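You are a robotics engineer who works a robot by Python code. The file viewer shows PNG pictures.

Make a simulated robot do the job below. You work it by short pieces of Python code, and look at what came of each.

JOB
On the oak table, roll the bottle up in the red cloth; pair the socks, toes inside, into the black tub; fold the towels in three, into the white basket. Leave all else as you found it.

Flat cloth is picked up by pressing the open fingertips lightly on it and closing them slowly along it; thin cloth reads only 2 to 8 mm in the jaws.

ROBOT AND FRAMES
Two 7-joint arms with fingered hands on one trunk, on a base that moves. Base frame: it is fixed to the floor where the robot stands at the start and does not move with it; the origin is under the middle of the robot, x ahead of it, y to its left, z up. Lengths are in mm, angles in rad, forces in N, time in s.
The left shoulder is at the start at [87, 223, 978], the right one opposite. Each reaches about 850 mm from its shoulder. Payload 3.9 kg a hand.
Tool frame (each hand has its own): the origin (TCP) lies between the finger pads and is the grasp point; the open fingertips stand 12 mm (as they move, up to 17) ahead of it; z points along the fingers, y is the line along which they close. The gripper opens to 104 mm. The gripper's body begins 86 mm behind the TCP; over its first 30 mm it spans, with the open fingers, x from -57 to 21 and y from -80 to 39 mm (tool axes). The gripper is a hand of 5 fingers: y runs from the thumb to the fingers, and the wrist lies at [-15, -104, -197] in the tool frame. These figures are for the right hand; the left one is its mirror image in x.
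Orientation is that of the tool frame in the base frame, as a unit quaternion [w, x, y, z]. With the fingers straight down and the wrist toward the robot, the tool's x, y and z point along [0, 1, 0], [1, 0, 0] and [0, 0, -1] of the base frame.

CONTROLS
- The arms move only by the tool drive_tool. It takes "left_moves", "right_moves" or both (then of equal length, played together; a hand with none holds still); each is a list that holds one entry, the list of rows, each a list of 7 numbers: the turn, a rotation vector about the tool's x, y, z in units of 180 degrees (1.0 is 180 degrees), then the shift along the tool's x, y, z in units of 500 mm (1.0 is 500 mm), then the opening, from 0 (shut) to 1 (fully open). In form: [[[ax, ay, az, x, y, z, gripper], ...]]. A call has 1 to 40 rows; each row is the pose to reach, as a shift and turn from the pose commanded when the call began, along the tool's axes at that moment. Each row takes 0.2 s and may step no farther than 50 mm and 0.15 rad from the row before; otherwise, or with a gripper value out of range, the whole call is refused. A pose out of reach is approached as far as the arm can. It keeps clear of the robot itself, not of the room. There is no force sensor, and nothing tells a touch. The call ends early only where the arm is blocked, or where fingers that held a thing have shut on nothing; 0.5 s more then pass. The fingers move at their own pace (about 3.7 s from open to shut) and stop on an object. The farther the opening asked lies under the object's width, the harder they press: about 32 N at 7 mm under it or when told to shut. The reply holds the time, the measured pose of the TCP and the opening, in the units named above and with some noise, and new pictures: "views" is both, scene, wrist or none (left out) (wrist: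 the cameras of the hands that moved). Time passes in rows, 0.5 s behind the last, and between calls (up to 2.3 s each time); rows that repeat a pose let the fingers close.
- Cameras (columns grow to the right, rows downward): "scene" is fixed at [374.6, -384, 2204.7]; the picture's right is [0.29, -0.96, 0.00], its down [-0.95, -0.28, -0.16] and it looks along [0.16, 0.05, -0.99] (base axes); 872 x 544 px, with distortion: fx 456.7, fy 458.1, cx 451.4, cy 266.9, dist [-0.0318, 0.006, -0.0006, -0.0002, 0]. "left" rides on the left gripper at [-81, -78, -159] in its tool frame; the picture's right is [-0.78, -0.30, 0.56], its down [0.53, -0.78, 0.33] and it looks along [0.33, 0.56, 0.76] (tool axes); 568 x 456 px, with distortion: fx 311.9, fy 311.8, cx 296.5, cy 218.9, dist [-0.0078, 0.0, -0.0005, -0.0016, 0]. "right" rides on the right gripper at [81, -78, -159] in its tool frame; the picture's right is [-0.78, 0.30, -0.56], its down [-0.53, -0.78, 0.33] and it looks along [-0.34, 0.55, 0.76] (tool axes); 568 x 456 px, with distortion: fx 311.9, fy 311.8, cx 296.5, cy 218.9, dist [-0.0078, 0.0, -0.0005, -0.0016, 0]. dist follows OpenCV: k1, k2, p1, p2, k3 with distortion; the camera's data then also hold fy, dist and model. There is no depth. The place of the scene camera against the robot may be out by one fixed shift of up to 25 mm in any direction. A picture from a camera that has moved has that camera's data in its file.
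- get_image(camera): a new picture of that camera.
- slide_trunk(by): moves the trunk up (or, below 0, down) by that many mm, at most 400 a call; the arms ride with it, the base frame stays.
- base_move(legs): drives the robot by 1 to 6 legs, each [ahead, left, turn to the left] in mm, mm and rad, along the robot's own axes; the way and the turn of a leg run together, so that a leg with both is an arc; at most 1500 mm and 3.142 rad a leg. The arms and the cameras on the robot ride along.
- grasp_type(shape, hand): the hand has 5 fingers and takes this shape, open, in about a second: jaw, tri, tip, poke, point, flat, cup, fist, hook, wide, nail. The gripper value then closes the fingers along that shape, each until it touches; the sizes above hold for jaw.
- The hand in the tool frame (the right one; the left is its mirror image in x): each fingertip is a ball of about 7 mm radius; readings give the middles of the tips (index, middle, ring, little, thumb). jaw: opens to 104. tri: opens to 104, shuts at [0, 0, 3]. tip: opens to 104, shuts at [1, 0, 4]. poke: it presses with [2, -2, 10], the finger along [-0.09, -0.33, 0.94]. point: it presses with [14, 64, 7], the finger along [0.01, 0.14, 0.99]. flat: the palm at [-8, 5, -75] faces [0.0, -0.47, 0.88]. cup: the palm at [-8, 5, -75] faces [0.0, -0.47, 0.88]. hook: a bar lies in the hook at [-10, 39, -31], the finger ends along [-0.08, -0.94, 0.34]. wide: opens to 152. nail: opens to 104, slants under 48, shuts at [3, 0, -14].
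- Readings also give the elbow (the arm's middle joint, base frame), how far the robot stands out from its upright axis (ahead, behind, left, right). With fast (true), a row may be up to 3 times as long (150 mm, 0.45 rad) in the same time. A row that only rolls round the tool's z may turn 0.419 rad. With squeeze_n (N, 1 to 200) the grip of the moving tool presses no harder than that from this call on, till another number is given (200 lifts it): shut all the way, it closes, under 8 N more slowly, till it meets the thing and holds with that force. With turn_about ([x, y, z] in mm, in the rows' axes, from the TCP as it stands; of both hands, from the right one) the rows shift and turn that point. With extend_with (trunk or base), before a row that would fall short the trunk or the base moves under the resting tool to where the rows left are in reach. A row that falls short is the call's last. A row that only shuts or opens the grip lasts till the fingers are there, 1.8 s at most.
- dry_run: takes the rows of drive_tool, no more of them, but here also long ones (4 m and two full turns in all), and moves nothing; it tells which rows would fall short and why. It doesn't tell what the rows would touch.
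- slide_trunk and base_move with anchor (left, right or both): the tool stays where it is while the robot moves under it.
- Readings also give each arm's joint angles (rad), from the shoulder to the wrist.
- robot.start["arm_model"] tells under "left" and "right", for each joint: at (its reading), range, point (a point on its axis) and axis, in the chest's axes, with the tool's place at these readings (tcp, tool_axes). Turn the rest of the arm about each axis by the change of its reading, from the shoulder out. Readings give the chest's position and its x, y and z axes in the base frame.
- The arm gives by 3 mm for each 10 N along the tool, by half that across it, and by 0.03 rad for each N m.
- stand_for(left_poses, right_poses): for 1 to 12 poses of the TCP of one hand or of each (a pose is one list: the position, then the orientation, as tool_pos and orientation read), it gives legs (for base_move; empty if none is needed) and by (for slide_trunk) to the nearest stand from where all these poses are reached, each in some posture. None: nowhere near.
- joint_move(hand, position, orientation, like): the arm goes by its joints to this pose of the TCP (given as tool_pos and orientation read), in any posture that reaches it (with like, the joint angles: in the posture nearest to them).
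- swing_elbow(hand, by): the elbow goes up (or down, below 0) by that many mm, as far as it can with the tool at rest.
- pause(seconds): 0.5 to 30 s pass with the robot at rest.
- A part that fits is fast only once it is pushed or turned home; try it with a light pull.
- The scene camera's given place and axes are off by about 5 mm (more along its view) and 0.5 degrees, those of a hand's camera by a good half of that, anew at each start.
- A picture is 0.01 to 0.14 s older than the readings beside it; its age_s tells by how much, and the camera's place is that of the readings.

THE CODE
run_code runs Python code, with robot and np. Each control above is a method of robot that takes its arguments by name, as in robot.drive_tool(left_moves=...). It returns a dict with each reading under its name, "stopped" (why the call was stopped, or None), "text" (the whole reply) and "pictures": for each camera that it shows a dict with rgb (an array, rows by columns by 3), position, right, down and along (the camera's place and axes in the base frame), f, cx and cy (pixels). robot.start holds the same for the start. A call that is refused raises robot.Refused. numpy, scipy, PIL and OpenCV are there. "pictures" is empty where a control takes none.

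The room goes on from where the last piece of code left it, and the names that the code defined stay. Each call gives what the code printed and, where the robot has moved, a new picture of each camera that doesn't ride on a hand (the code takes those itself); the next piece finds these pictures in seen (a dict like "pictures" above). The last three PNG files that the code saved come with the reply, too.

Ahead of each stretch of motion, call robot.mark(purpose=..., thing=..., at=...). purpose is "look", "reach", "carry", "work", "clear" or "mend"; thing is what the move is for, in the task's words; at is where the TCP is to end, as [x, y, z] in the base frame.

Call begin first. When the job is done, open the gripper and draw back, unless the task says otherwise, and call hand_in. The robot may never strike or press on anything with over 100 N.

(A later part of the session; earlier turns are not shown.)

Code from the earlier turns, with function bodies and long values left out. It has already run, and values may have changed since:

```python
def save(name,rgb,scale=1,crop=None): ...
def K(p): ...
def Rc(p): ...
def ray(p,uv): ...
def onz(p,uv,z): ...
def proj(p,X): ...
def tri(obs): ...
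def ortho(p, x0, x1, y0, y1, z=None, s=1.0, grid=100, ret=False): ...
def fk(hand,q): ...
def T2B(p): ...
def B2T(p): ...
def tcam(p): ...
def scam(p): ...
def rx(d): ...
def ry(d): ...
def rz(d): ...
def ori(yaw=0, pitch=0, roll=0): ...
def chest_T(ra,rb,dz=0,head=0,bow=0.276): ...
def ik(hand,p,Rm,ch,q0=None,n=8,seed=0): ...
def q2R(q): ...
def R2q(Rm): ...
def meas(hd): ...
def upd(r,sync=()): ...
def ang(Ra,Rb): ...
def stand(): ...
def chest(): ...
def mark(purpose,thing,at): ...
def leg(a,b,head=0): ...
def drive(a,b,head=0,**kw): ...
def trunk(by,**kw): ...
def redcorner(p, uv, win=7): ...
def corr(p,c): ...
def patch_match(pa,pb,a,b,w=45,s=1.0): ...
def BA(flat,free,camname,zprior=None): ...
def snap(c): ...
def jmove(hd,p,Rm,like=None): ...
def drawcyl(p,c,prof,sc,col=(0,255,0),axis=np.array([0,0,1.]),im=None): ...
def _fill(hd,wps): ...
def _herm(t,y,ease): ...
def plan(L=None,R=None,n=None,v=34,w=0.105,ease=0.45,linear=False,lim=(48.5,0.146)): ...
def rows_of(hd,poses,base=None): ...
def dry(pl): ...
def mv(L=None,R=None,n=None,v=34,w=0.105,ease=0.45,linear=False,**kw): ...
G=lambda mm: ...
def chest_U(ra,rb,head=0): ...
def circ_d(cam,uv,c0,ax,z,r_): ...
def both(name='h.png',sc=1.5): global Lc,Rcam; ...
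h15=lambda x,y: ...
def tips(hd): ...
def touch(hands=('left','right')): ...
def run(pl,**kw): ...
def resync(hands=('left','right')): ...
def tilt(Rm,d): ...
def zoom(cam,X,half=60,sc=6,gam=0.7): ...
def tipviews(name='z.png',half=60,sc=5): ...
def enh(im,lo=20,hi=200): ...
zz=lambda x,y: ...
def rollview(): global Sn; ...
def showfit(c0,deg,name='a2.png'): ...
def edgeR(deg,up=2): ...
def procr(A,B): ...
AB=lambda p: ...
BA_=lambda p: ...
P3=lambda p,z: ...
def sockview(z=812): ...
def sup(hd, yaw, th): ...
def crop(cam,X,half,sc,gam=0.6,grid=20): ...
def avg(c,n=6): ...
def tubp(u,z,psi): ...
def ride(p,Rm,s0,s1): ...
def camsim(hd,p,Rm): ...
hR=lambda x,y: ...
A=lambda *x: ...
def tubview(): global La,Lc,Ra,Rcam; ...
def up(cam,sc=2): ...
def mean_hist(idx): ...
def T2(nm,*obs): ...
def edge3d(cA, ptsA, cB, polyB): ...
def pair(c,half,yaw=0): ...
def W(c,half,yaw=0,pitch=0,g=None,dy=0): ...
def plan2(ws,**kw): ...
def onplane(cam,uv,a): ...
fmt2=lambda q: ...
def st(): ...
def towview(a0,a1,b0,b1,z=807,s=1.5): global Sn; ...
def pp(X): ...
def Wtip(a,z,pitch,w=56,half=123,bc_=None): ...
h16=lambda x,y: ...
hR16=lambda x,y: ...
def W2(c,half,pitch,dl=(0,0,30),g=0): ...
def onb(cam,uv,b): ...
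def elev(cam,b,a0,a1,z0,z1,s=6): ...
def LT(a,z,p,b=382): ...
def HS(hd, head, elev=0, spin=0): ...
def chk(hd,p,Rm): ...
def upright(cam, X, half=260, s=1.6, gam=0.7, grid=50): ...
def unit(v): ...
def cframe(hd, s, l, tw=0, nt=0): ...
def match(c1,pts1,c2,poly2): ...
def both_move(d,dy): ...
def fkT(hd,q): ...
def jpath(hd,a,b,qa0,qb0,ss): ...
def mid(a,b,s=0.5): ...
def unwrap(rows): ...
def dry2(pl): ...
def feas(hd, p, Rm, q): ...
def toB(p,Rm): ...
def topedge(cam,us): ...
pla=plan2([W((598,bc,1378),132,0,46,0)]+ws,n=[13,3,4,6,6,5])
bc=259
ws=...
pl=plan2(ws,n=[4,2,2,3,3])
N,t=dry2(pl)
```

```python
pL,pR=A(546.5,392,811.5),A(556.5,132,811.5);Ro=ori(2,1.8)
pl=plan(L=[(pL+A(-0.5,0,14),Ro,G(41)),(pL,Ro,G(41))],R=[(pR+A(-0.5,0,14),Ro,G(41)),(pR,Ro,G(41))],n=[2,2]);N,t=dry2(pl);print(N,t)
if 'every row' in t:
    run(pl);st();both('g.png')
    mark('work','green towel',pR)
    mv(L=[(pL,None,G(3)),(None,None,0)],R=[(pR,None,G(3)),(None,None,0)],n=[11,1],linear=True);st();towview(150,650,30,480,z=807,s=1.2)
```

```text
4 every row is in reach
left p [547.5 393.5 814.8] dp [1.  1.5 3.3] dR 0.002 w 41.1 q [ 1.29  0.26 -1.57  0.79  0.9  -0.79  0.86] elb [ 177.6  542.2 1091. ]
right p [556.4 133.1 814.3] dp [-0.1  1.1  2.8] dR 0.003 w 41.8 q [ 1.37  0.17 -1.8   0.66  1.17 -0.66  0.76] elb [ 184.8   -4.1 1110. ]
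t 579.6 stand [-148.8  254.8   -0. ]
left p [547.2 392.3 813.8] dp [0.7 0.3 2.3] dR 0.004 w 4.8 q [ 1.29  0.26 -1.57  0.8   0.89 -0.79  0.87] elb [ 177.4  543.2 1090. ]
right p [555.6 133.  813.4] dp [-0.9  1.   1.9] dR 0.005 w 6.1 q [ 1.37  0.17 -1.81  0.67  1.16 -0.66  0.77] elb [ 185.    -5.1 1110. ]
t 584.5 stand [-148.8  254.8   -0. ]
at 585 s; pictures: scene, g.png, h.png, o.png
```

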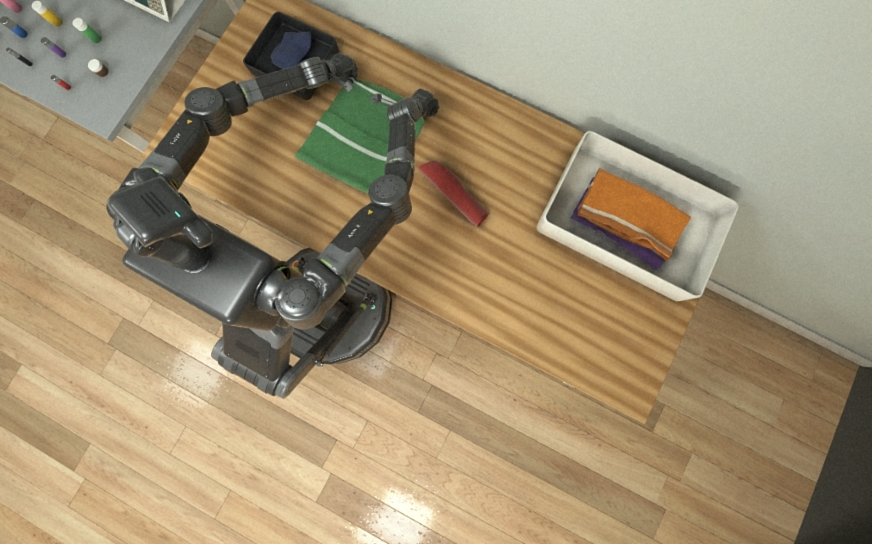

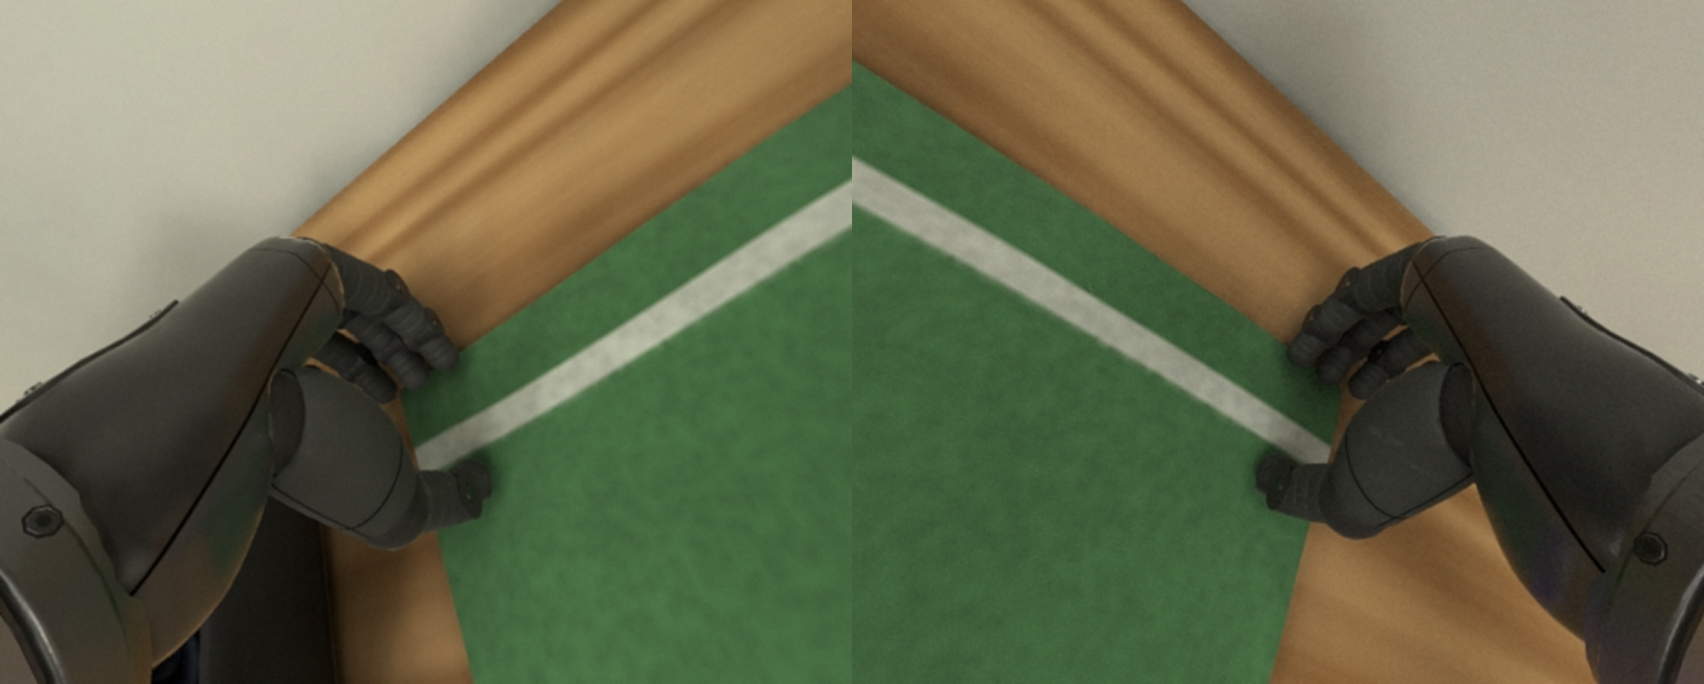

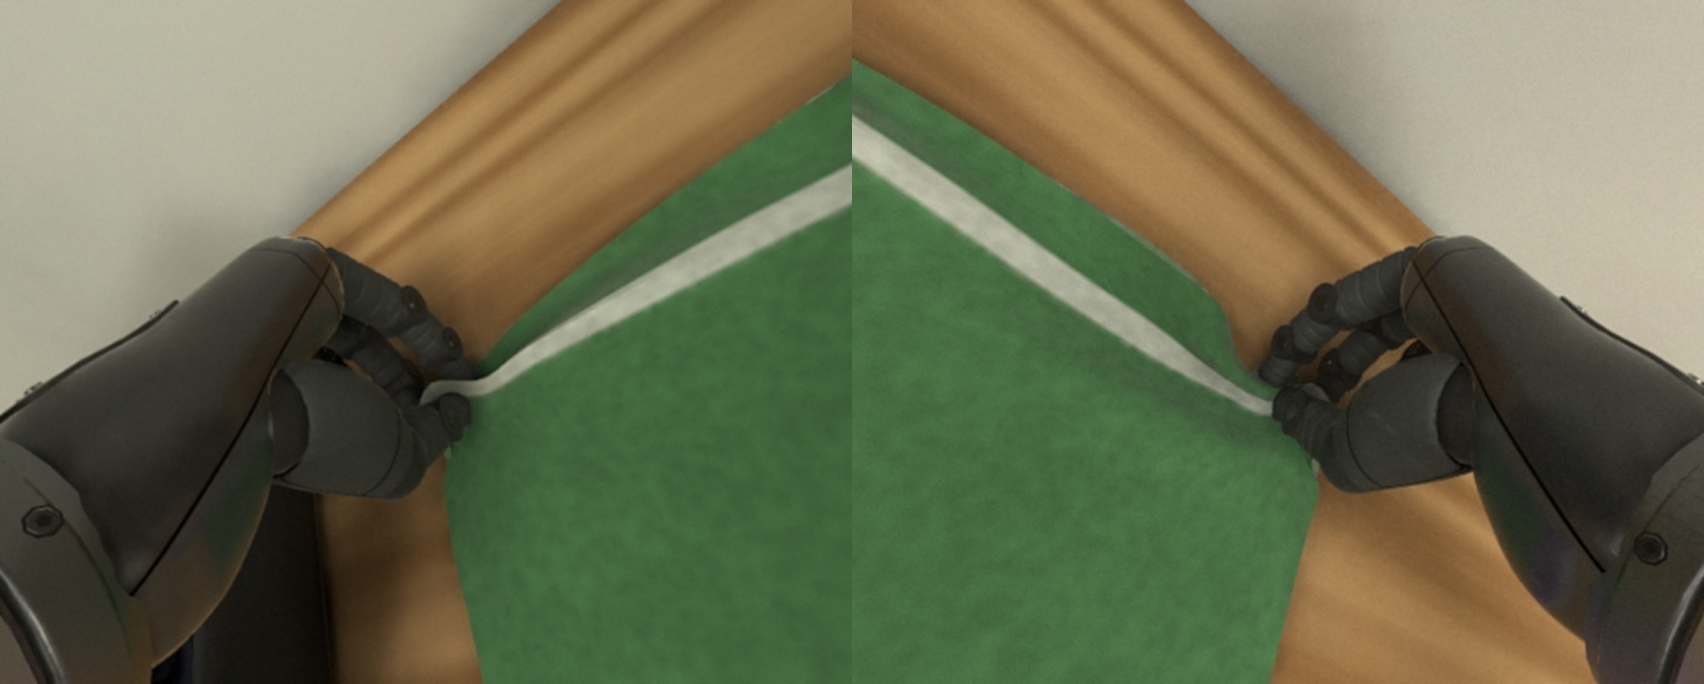

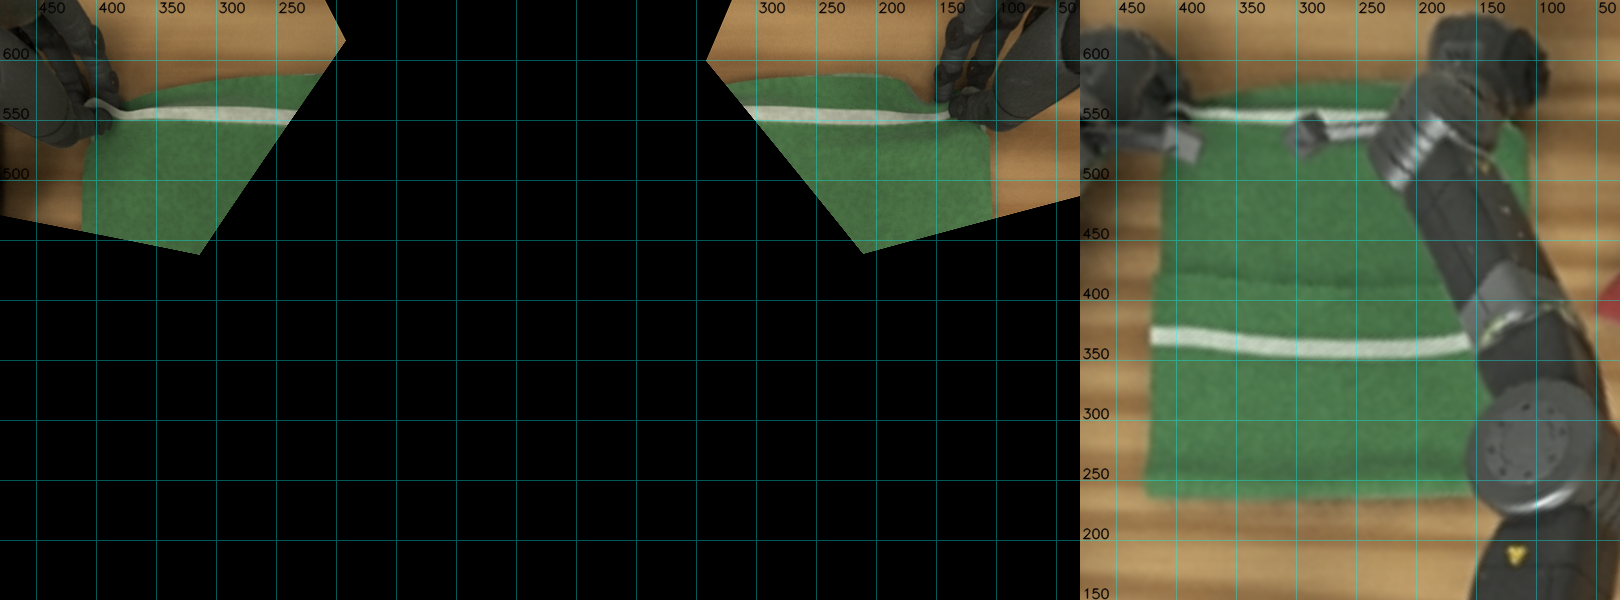

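```python
ws=[W((533,262,868),131,1.5,5,0)]
pl=plan2(ws,n=[4]);N,t=dry2(pl);print(N,t)
if 'every row' in t:
    mark('work','green towel',ws[-1][1][0]);run(pl);st();both()
```

```text
4 every row is in reach
left p [530.  394.  867.9] dp [ 0.4  1.1 -0.1] dR 0.006 w 3.6 q [ 1.38  0.41 -1.6   1.11  0.81 -0.9   1.04] elb [ 172.   587.8 1119. ]
right p [535.1 133.  868.4] dp [-1.3  1.9  0.4] dR 0.007 w 2.6 q [ 1.51  0.33 -1.87  1.05  0.99 -0.76  1.07] elb [ 181.8  -57.6 1153. ]
t 586.3 stand [-148.9  254.9   -0. ]
at 586 s; pictures: scene, h.png
```

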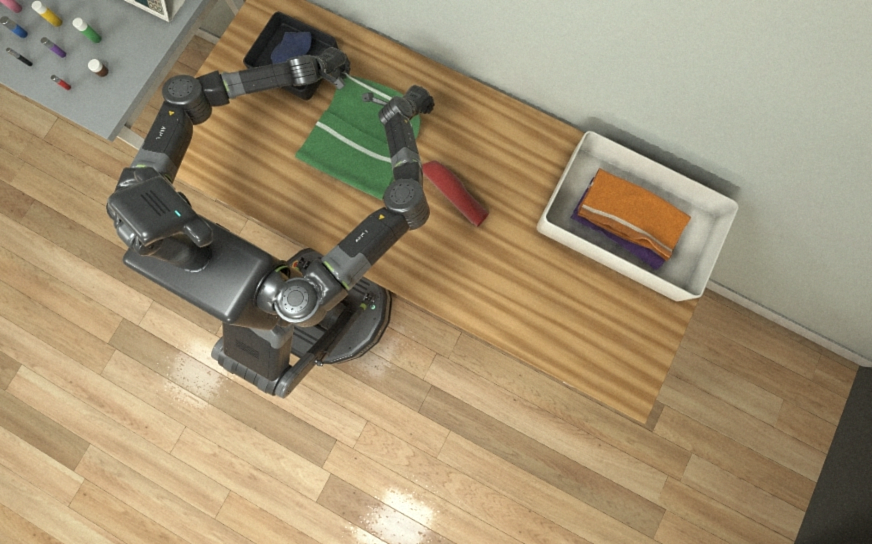

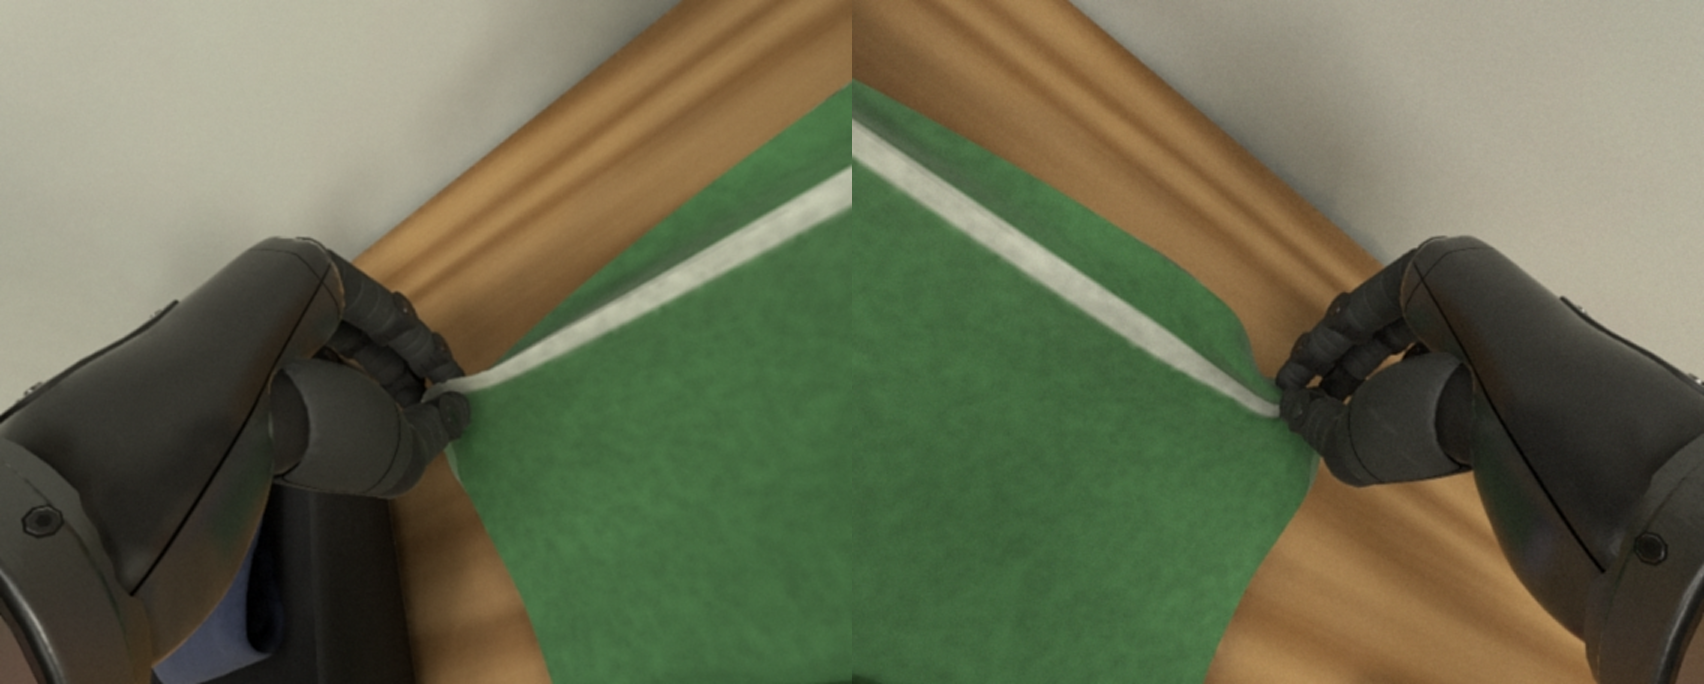

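```python
ws=[W((450,263,925),130.5,0.5,17,0),W((355,264,898),130.5,-1,30,0),W((318,264,846),130,-1.5,36,0),W((302,264,836),130,-1.5,42,0)]
pl=plan2(ws,v=[28,32,24,12]);N,t=dry2(pl);print(N,t)
if 'every row' in t:
    mark('work','green towel',ws[-1][1][0]);run(pl);st();towview(180,500,30,480,z=812,s=1.3)
```

```text
13 every row is in reach
left p [305.8 395.3 836.5] dp [0.4 1.3 0.5] dR 0.003 w 3.4 q [ 0.93  0.78 -1.83  2.06 -0.66 -1.42  1.9 ] elb [  63.3  693.5 1031. ]
right p [297.  134.9 836.8] dp [-1.6  0.9  0.8] dR 0.005 w 2.0 q [ 1.17  0.59 -2.12  2.05 -0.5  -1.66  2.06] elb [ 117.9 -139.1 1061. ]
t 589.5 stand [-148.8  254.8   -0. ]
at 590 s; pictures: scene, h.png, o.png
```

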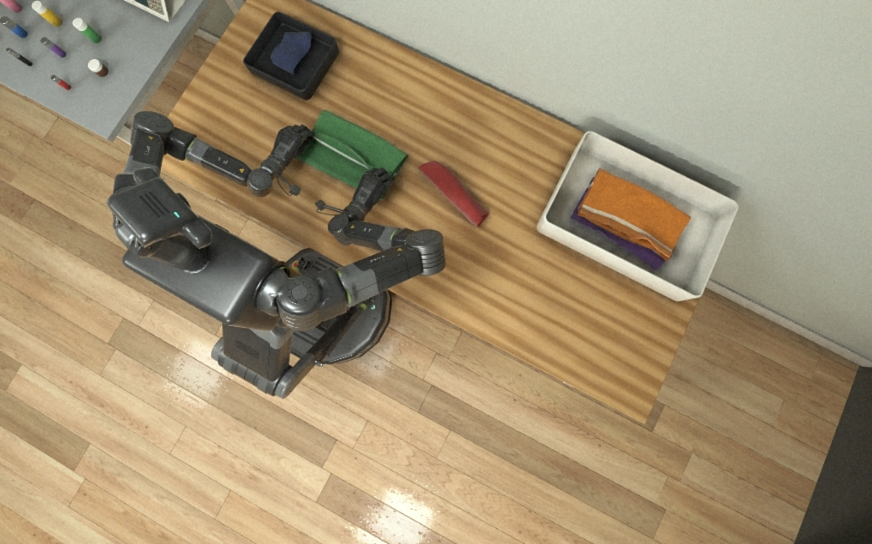

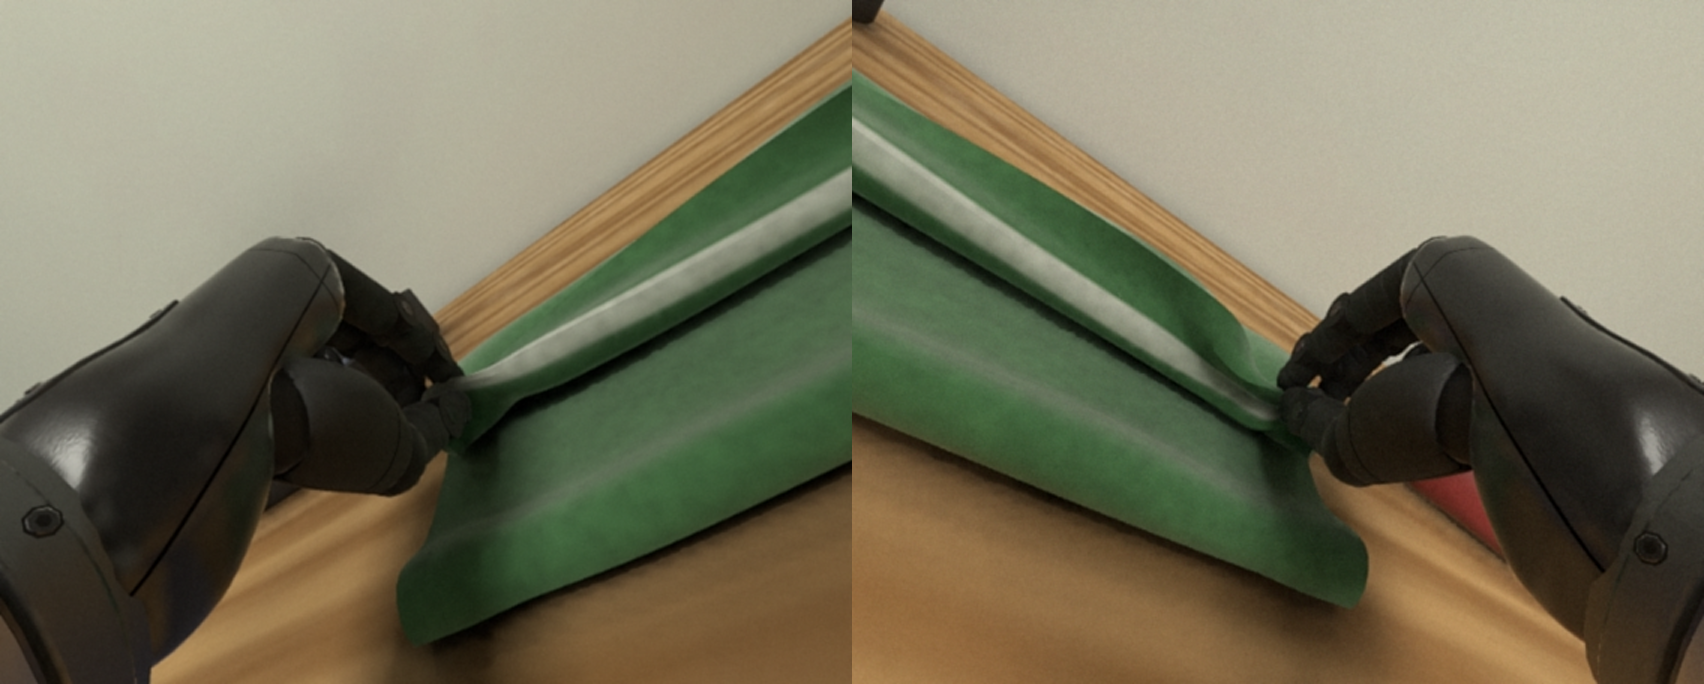

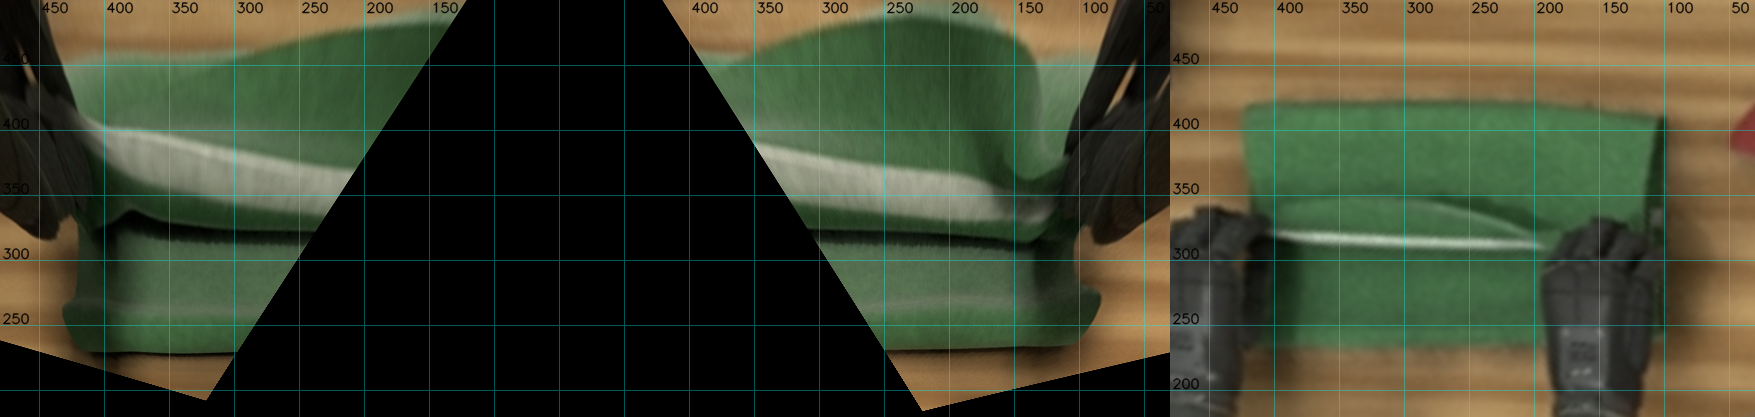

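```python
bc=264
ws=[W((301,bc,841),130,-1.5,41,G(22)),W((298,bc,858),129,-1,34,G(42)),W((313,bc,878),126,0,16,G(54)),Wtip(360,852,-4)]
pl=plan2(ws,n=[4,3,3,3]);N,t=dry2(pl);print(N,t)
if 'every row' in t:
    mark('clear','green towel',ws[-1][1][0]);run(pl);st();towview(190,490,60,460,z=818,s=1.4)
```

```text
13 every row is in reach
left p [326.1 389.1 857.7] dp [ 0.8  2.1 -0.7] dR 0.005 w 54.6 q [ 1.29  0.73 -1.59  1.93  0.7  -1.28  1.36] elb [ 116.7  680.2 1108. ]
right p [324.8 142.4 858.7] dp [-0.5  1.4  0.3] dR 0.006 w 55.4 q [ 1.51  0.63 -1.86  1.91  0.78 -1.19  1.52] elb [ 141.7 -146.7 1156. ]
t 593.4 stand [-148.8  254.8   -0. ]
at 593 s; pictures: scene, h.png, o.png
```

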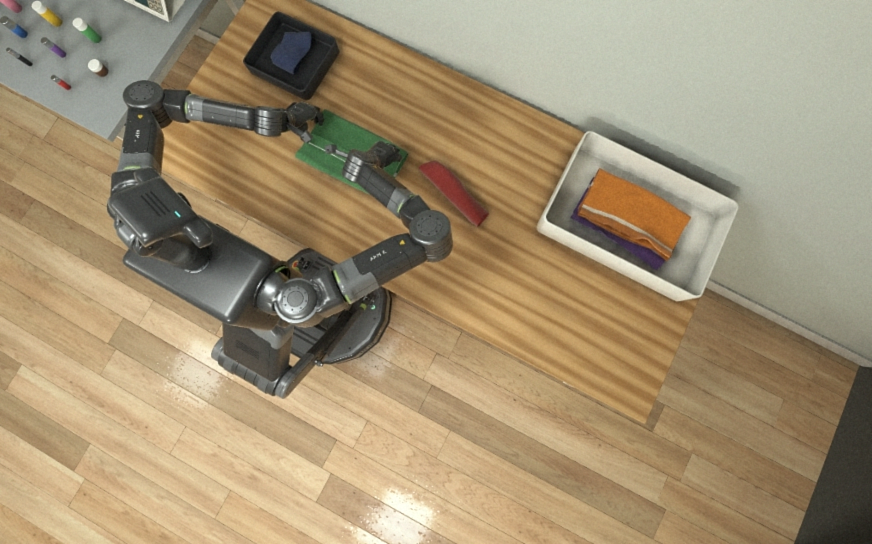

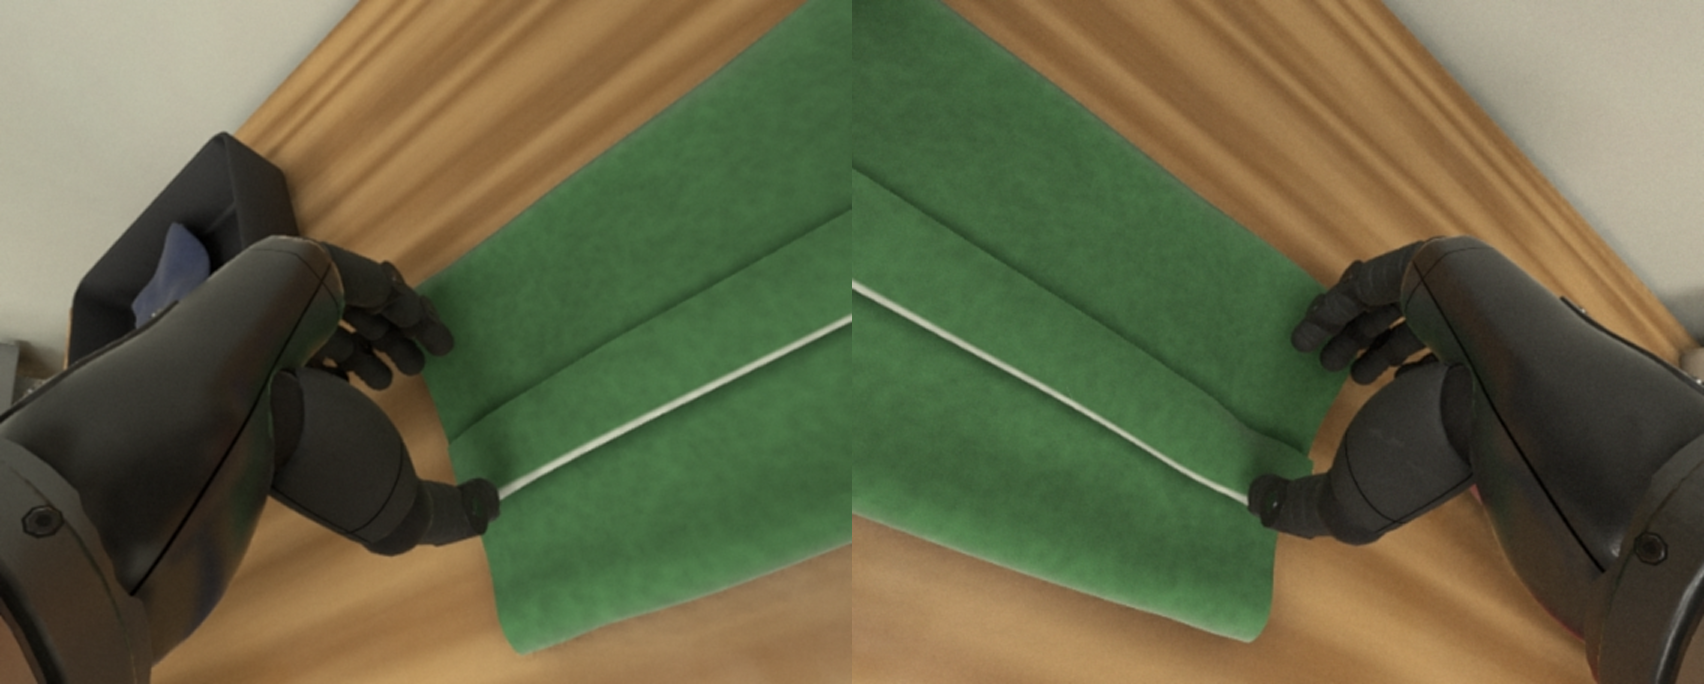

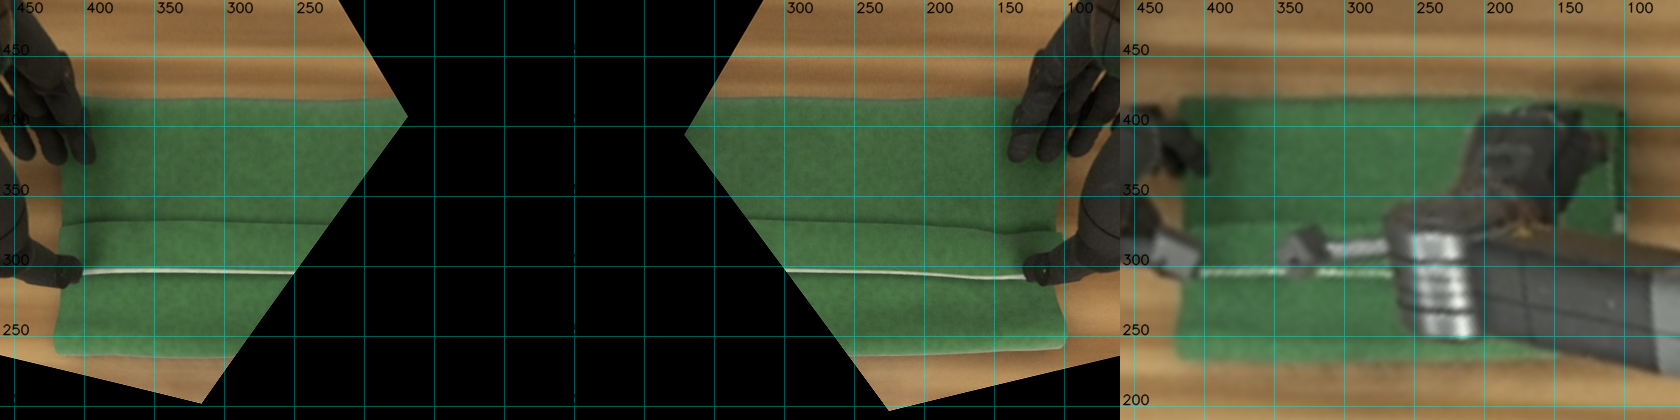

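```python
def FT(hd,a,z,p,b): return Wtip(a,z,p,half=0,bc_=b)[0]
Lw=[FT('l',a,z,-10,386) for a,z in [(346,823),(330,822),(320,838),(301,850),(278,846),(262,837)]]+[(A(256,387,846),ori(0,0),G(60))]
Rw=[FT('r',a,z,-10,141) for a,z in [(338,823),(322,822),(314,838),(298,849),(275,846),(259,837)]]+[(A(258,136,846),ori(0,0),G(60))]
pl=plan(L=Lw,R=Rw,n=[3,2,2,2,2,1,2]);N,t=dry2(pl);print(N,t)
if 'every row' in t:
    mark('work','green towel hem',Rw[-1][0]);run(pl);st();towview(190,490,60,460,z=818,s=1.4)
```

```text
14 every row is in reach
left p [256.6 389.3 846.5] dp [0.6 2.3 0.5] dR 0.004 w 59.5 q [ 1.21  0.8  -1.67  2.19  0.47 -1.39  1.56] elb [  94.9  698.5 1094. ]
right p [257.3 137.7 846.5] dp [-0.7  1.7  0.5] dR 0.003 w 60.7 q [ 1.44  0.69 -1.93  2.17  0.53 -1.32  1.74] elb [ 126.8 -164.8 1140. ]
t 596.6 stand [-148.8  254.8   -0. ]
at 597 s; pictures: scene, h.png, o.png
```

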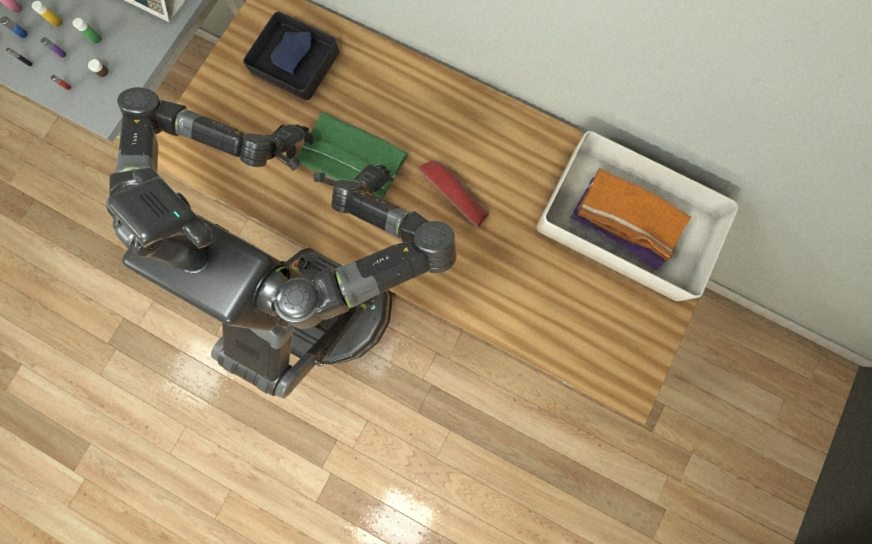

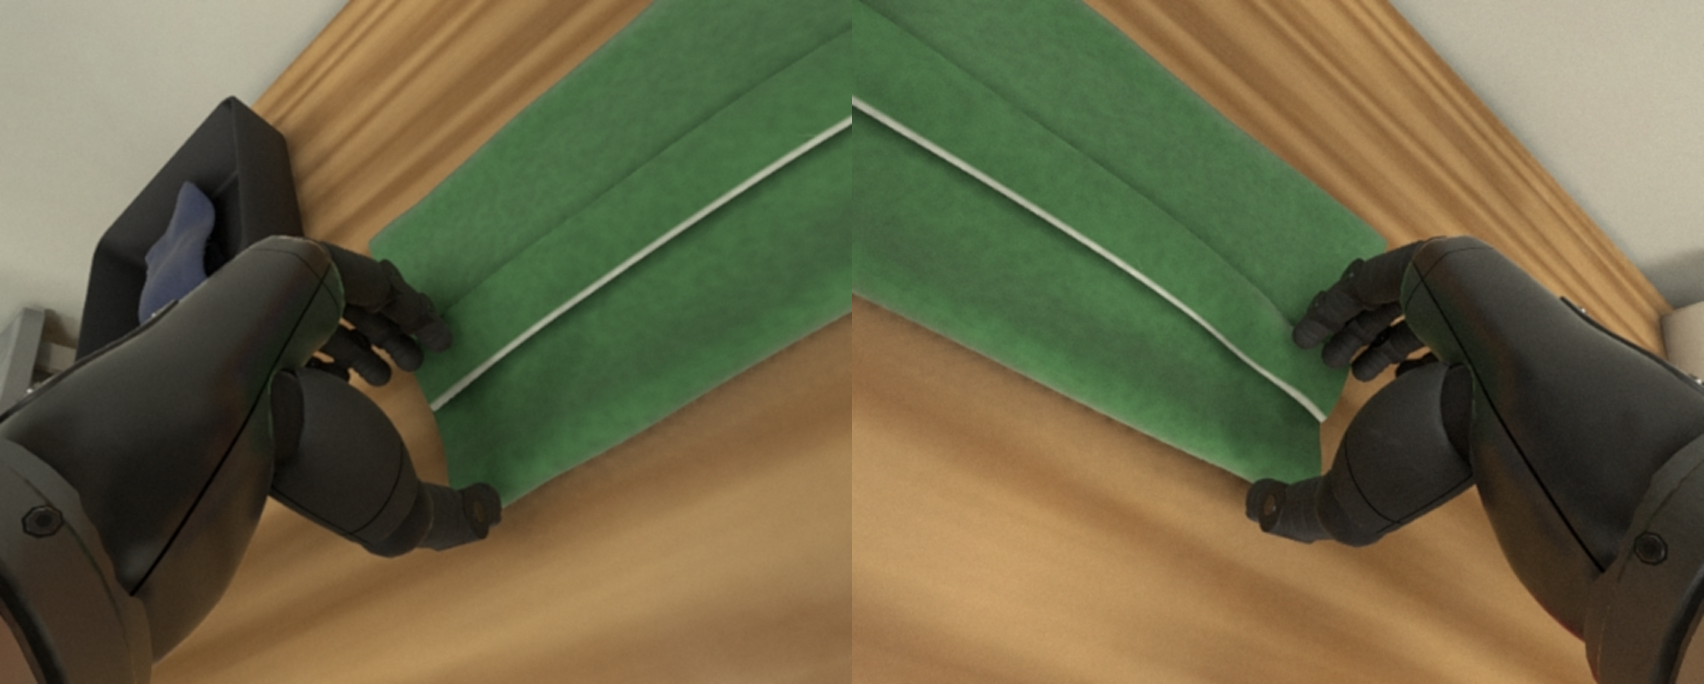

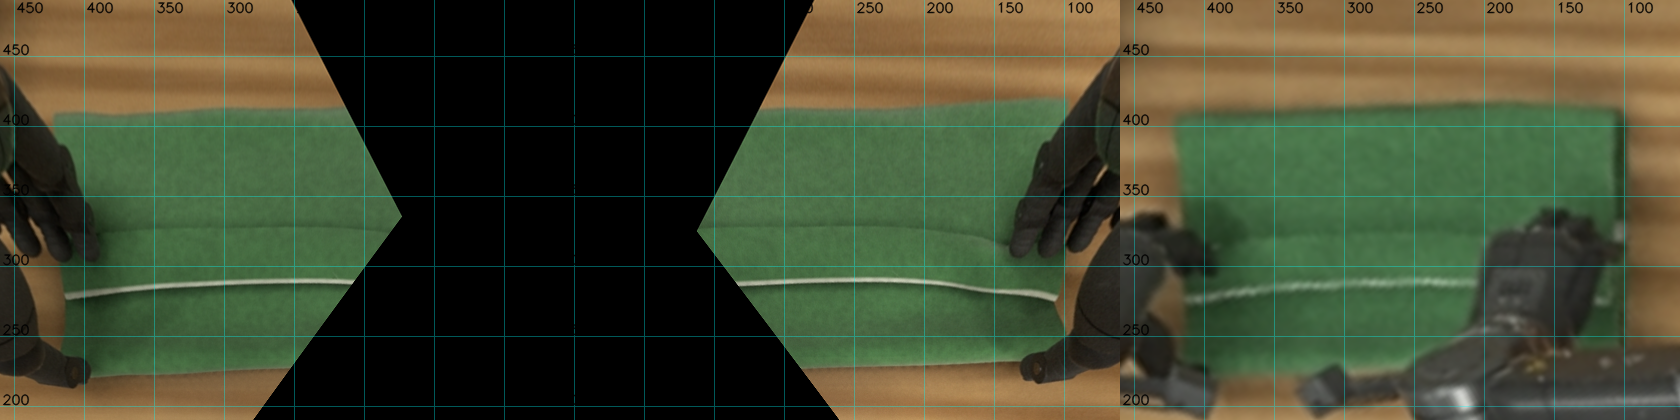

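```python
for off in (0,):
  for a,z,p in [(470,1030,10),(530,960,10),(595,870,10),(600,862,18),(600,862,25),(625,880,25),(635,900,30),(620,885,18)]:
    l,r_=W((a-12,257,z),124,0,p,0)   # stand there is about 12 mm nearer
    print((a,z,p),robot.dry_run(left_moves=[rows_of('left',[l])],right_moves=[rows_of('right',[r_])])['text'].split('\n')[0][:140])
```

```text
(470, 1030, 10) every row is in reach
(530, 960, 10) every row is in reach
(595, 870, 10) every row is in reach
(600, 862, 18) every row is in reach
(600, 862, 25) every row is in reach
(625, 880, 25) every row is in reach
(635, 900, 30) every row is in reach
(620, 885, 18) every row is in reach
at 597 s; pictures: scene
```

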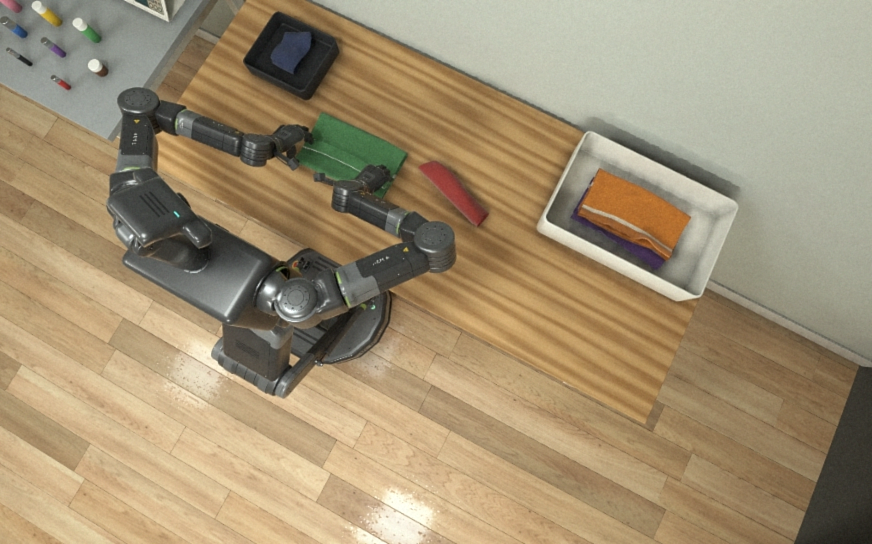

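```python
import inspect
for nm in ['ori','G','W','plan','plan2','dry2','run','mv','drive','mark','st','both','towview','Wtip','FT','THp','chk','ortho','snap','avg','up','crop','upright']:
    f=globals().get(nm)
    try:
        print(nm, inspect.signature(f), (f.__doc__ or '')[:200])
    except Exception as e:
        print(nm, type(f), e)
st()
towview(150,520,40,480)
```

```text
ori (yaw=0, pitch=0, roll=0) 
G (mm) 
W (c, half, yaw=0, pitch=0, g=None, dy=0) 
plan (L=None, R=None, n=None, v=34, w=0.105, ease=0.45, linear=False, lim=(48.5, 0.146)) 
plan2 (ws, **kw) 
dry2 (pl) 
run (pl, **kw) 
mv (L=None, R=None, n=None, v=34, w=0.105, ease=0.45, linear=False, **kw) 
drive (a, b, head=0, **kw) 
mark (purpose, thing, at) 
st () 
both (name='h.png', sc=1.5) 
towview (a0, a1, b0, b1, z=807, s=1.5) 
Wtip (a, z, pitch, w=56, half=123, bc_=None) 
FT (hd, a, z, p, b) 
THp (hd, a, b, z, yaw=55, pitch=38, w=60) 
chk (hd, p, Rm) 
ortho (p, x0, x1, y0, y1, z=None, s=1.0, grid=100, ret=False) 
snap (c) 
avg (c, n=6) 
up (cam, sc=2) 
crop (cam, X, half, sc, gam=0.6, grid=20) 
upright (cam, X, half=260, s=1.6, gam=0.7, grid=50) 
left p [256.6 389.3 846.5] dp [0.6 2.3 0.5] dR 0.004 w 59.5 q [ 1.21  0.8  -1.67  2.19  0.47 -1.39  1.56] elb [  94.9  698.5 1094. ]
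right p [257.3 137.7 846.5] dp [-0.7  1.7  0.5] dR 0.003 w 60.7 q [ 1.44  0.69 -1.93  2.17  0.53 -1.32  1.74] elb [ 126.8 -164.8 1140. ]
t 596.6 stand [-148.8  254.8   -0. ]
at 597 s; pictures: h.png, o.png
```

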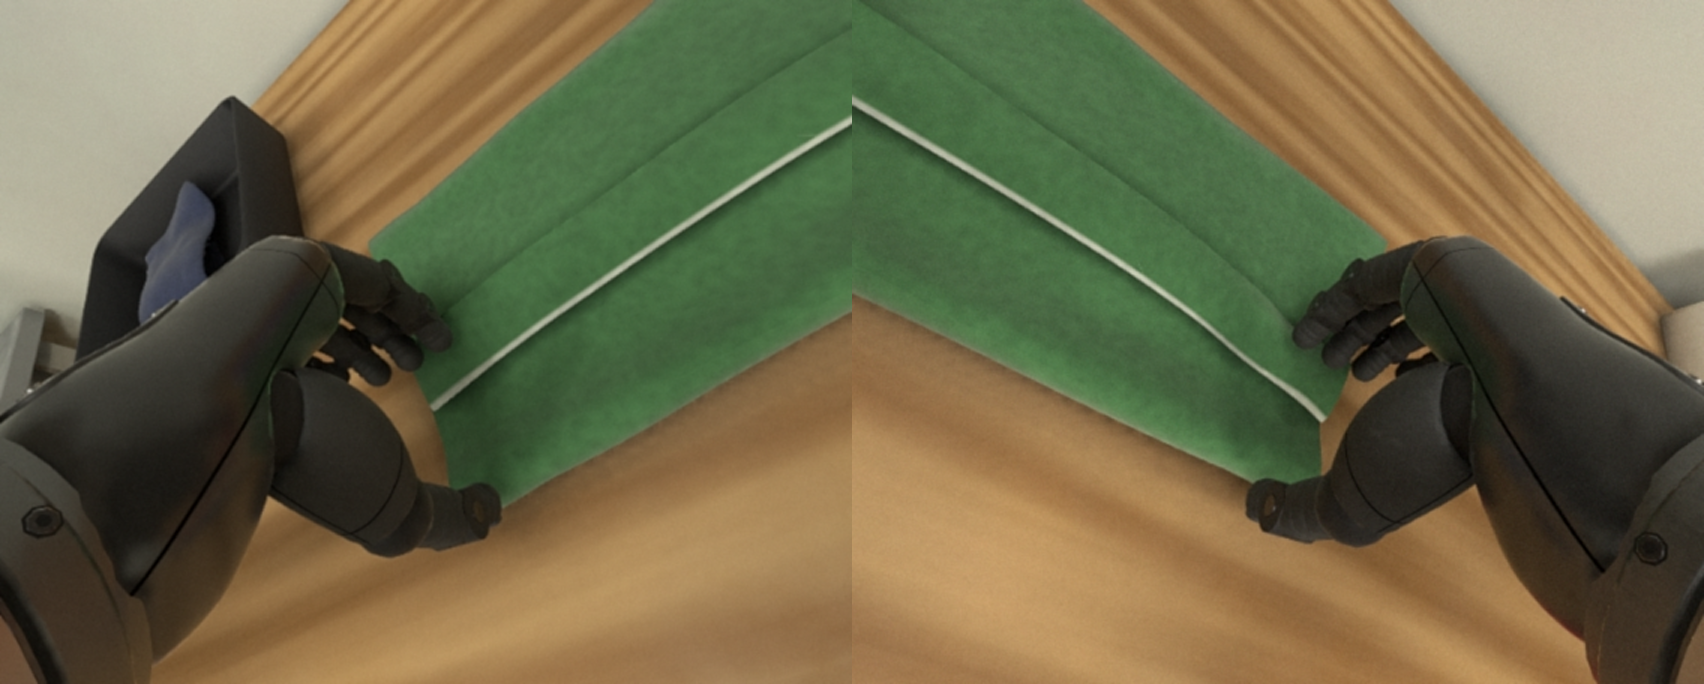

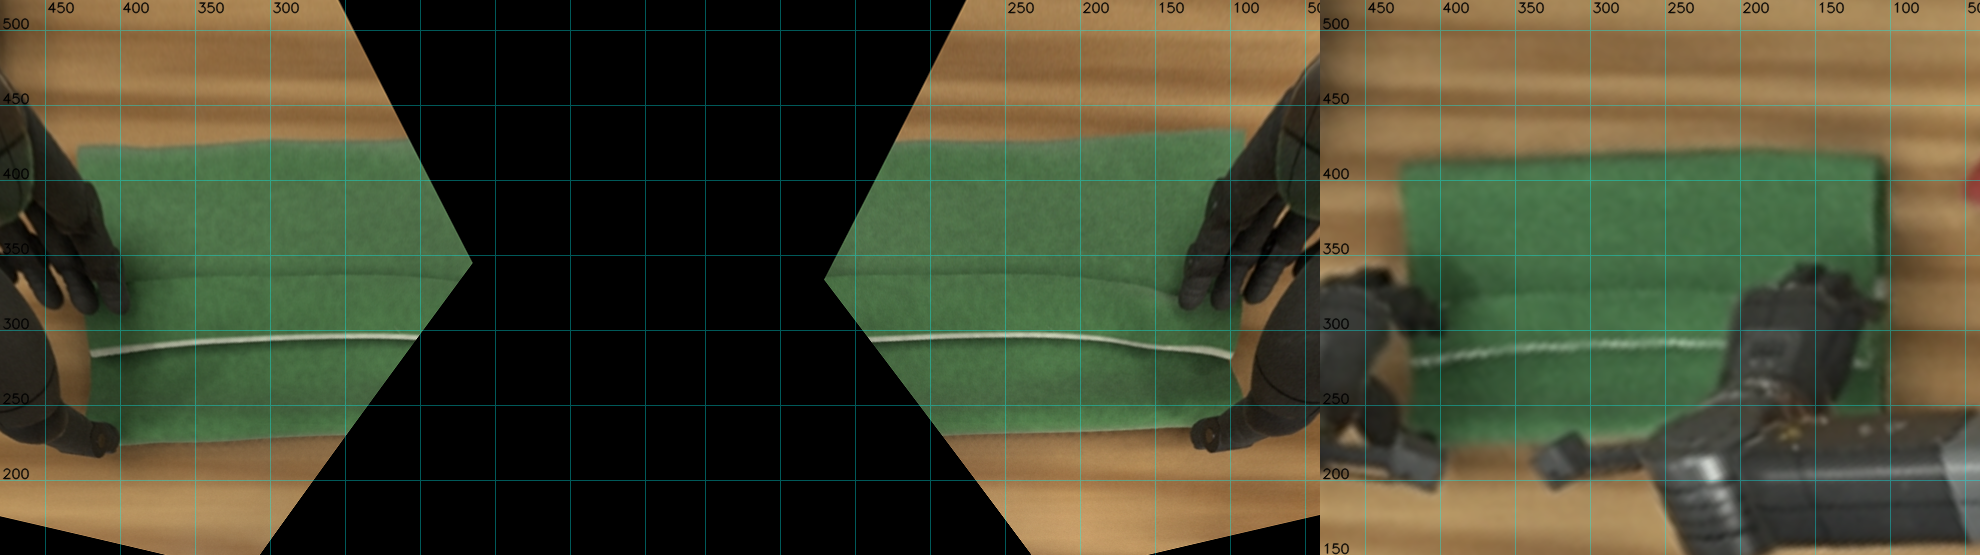

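```python
Rg=ori(2,-4)
pL=A(385,388,813.5); pR=A(395,135,813.5)
up_=A(0,0,1.0)
pl=plan(L=[(pL+A(-45,0,46),Rg,G(58)),(pL+A(-2,0,26),Rg,G(58)),(pL,Rg,G(58))],
        R=[(pR+A(-45,0,46),Rg,G(58)),(pR+A(-2,0,26),Rg,G(58)),(pR,Rg,G(58))],v=26)
N,t=dry2(pl); print(N,t[:300])
if 'every row' in t:
    mark('reach','green towel',pR)
    run(pl)
    st()
    both('h.png',1.5)
```

```text
7 every row is in reach
left p [386.1 389.8 816.4] dp [1.1 1.8 2.9] dR 0.006 w 58.7 q [ 1.24  0.61 -1.59  1.63  0.7  -1.13  1.27] elb [ 132.7  649.7 1090. ]
right p [394.8 136.4 816.8] dp [-0.2  1.4  3.3] dR 0.004 w 58.1 q [ 1.45  0.53 -1.89  1.57  0.82 -0.96  1.35] elb [ 155.7 -118.5 1139. ]
t 598.6 stand [-148.8  254.8   -0. ]
at 599 s; pictures: scene, h.png
```

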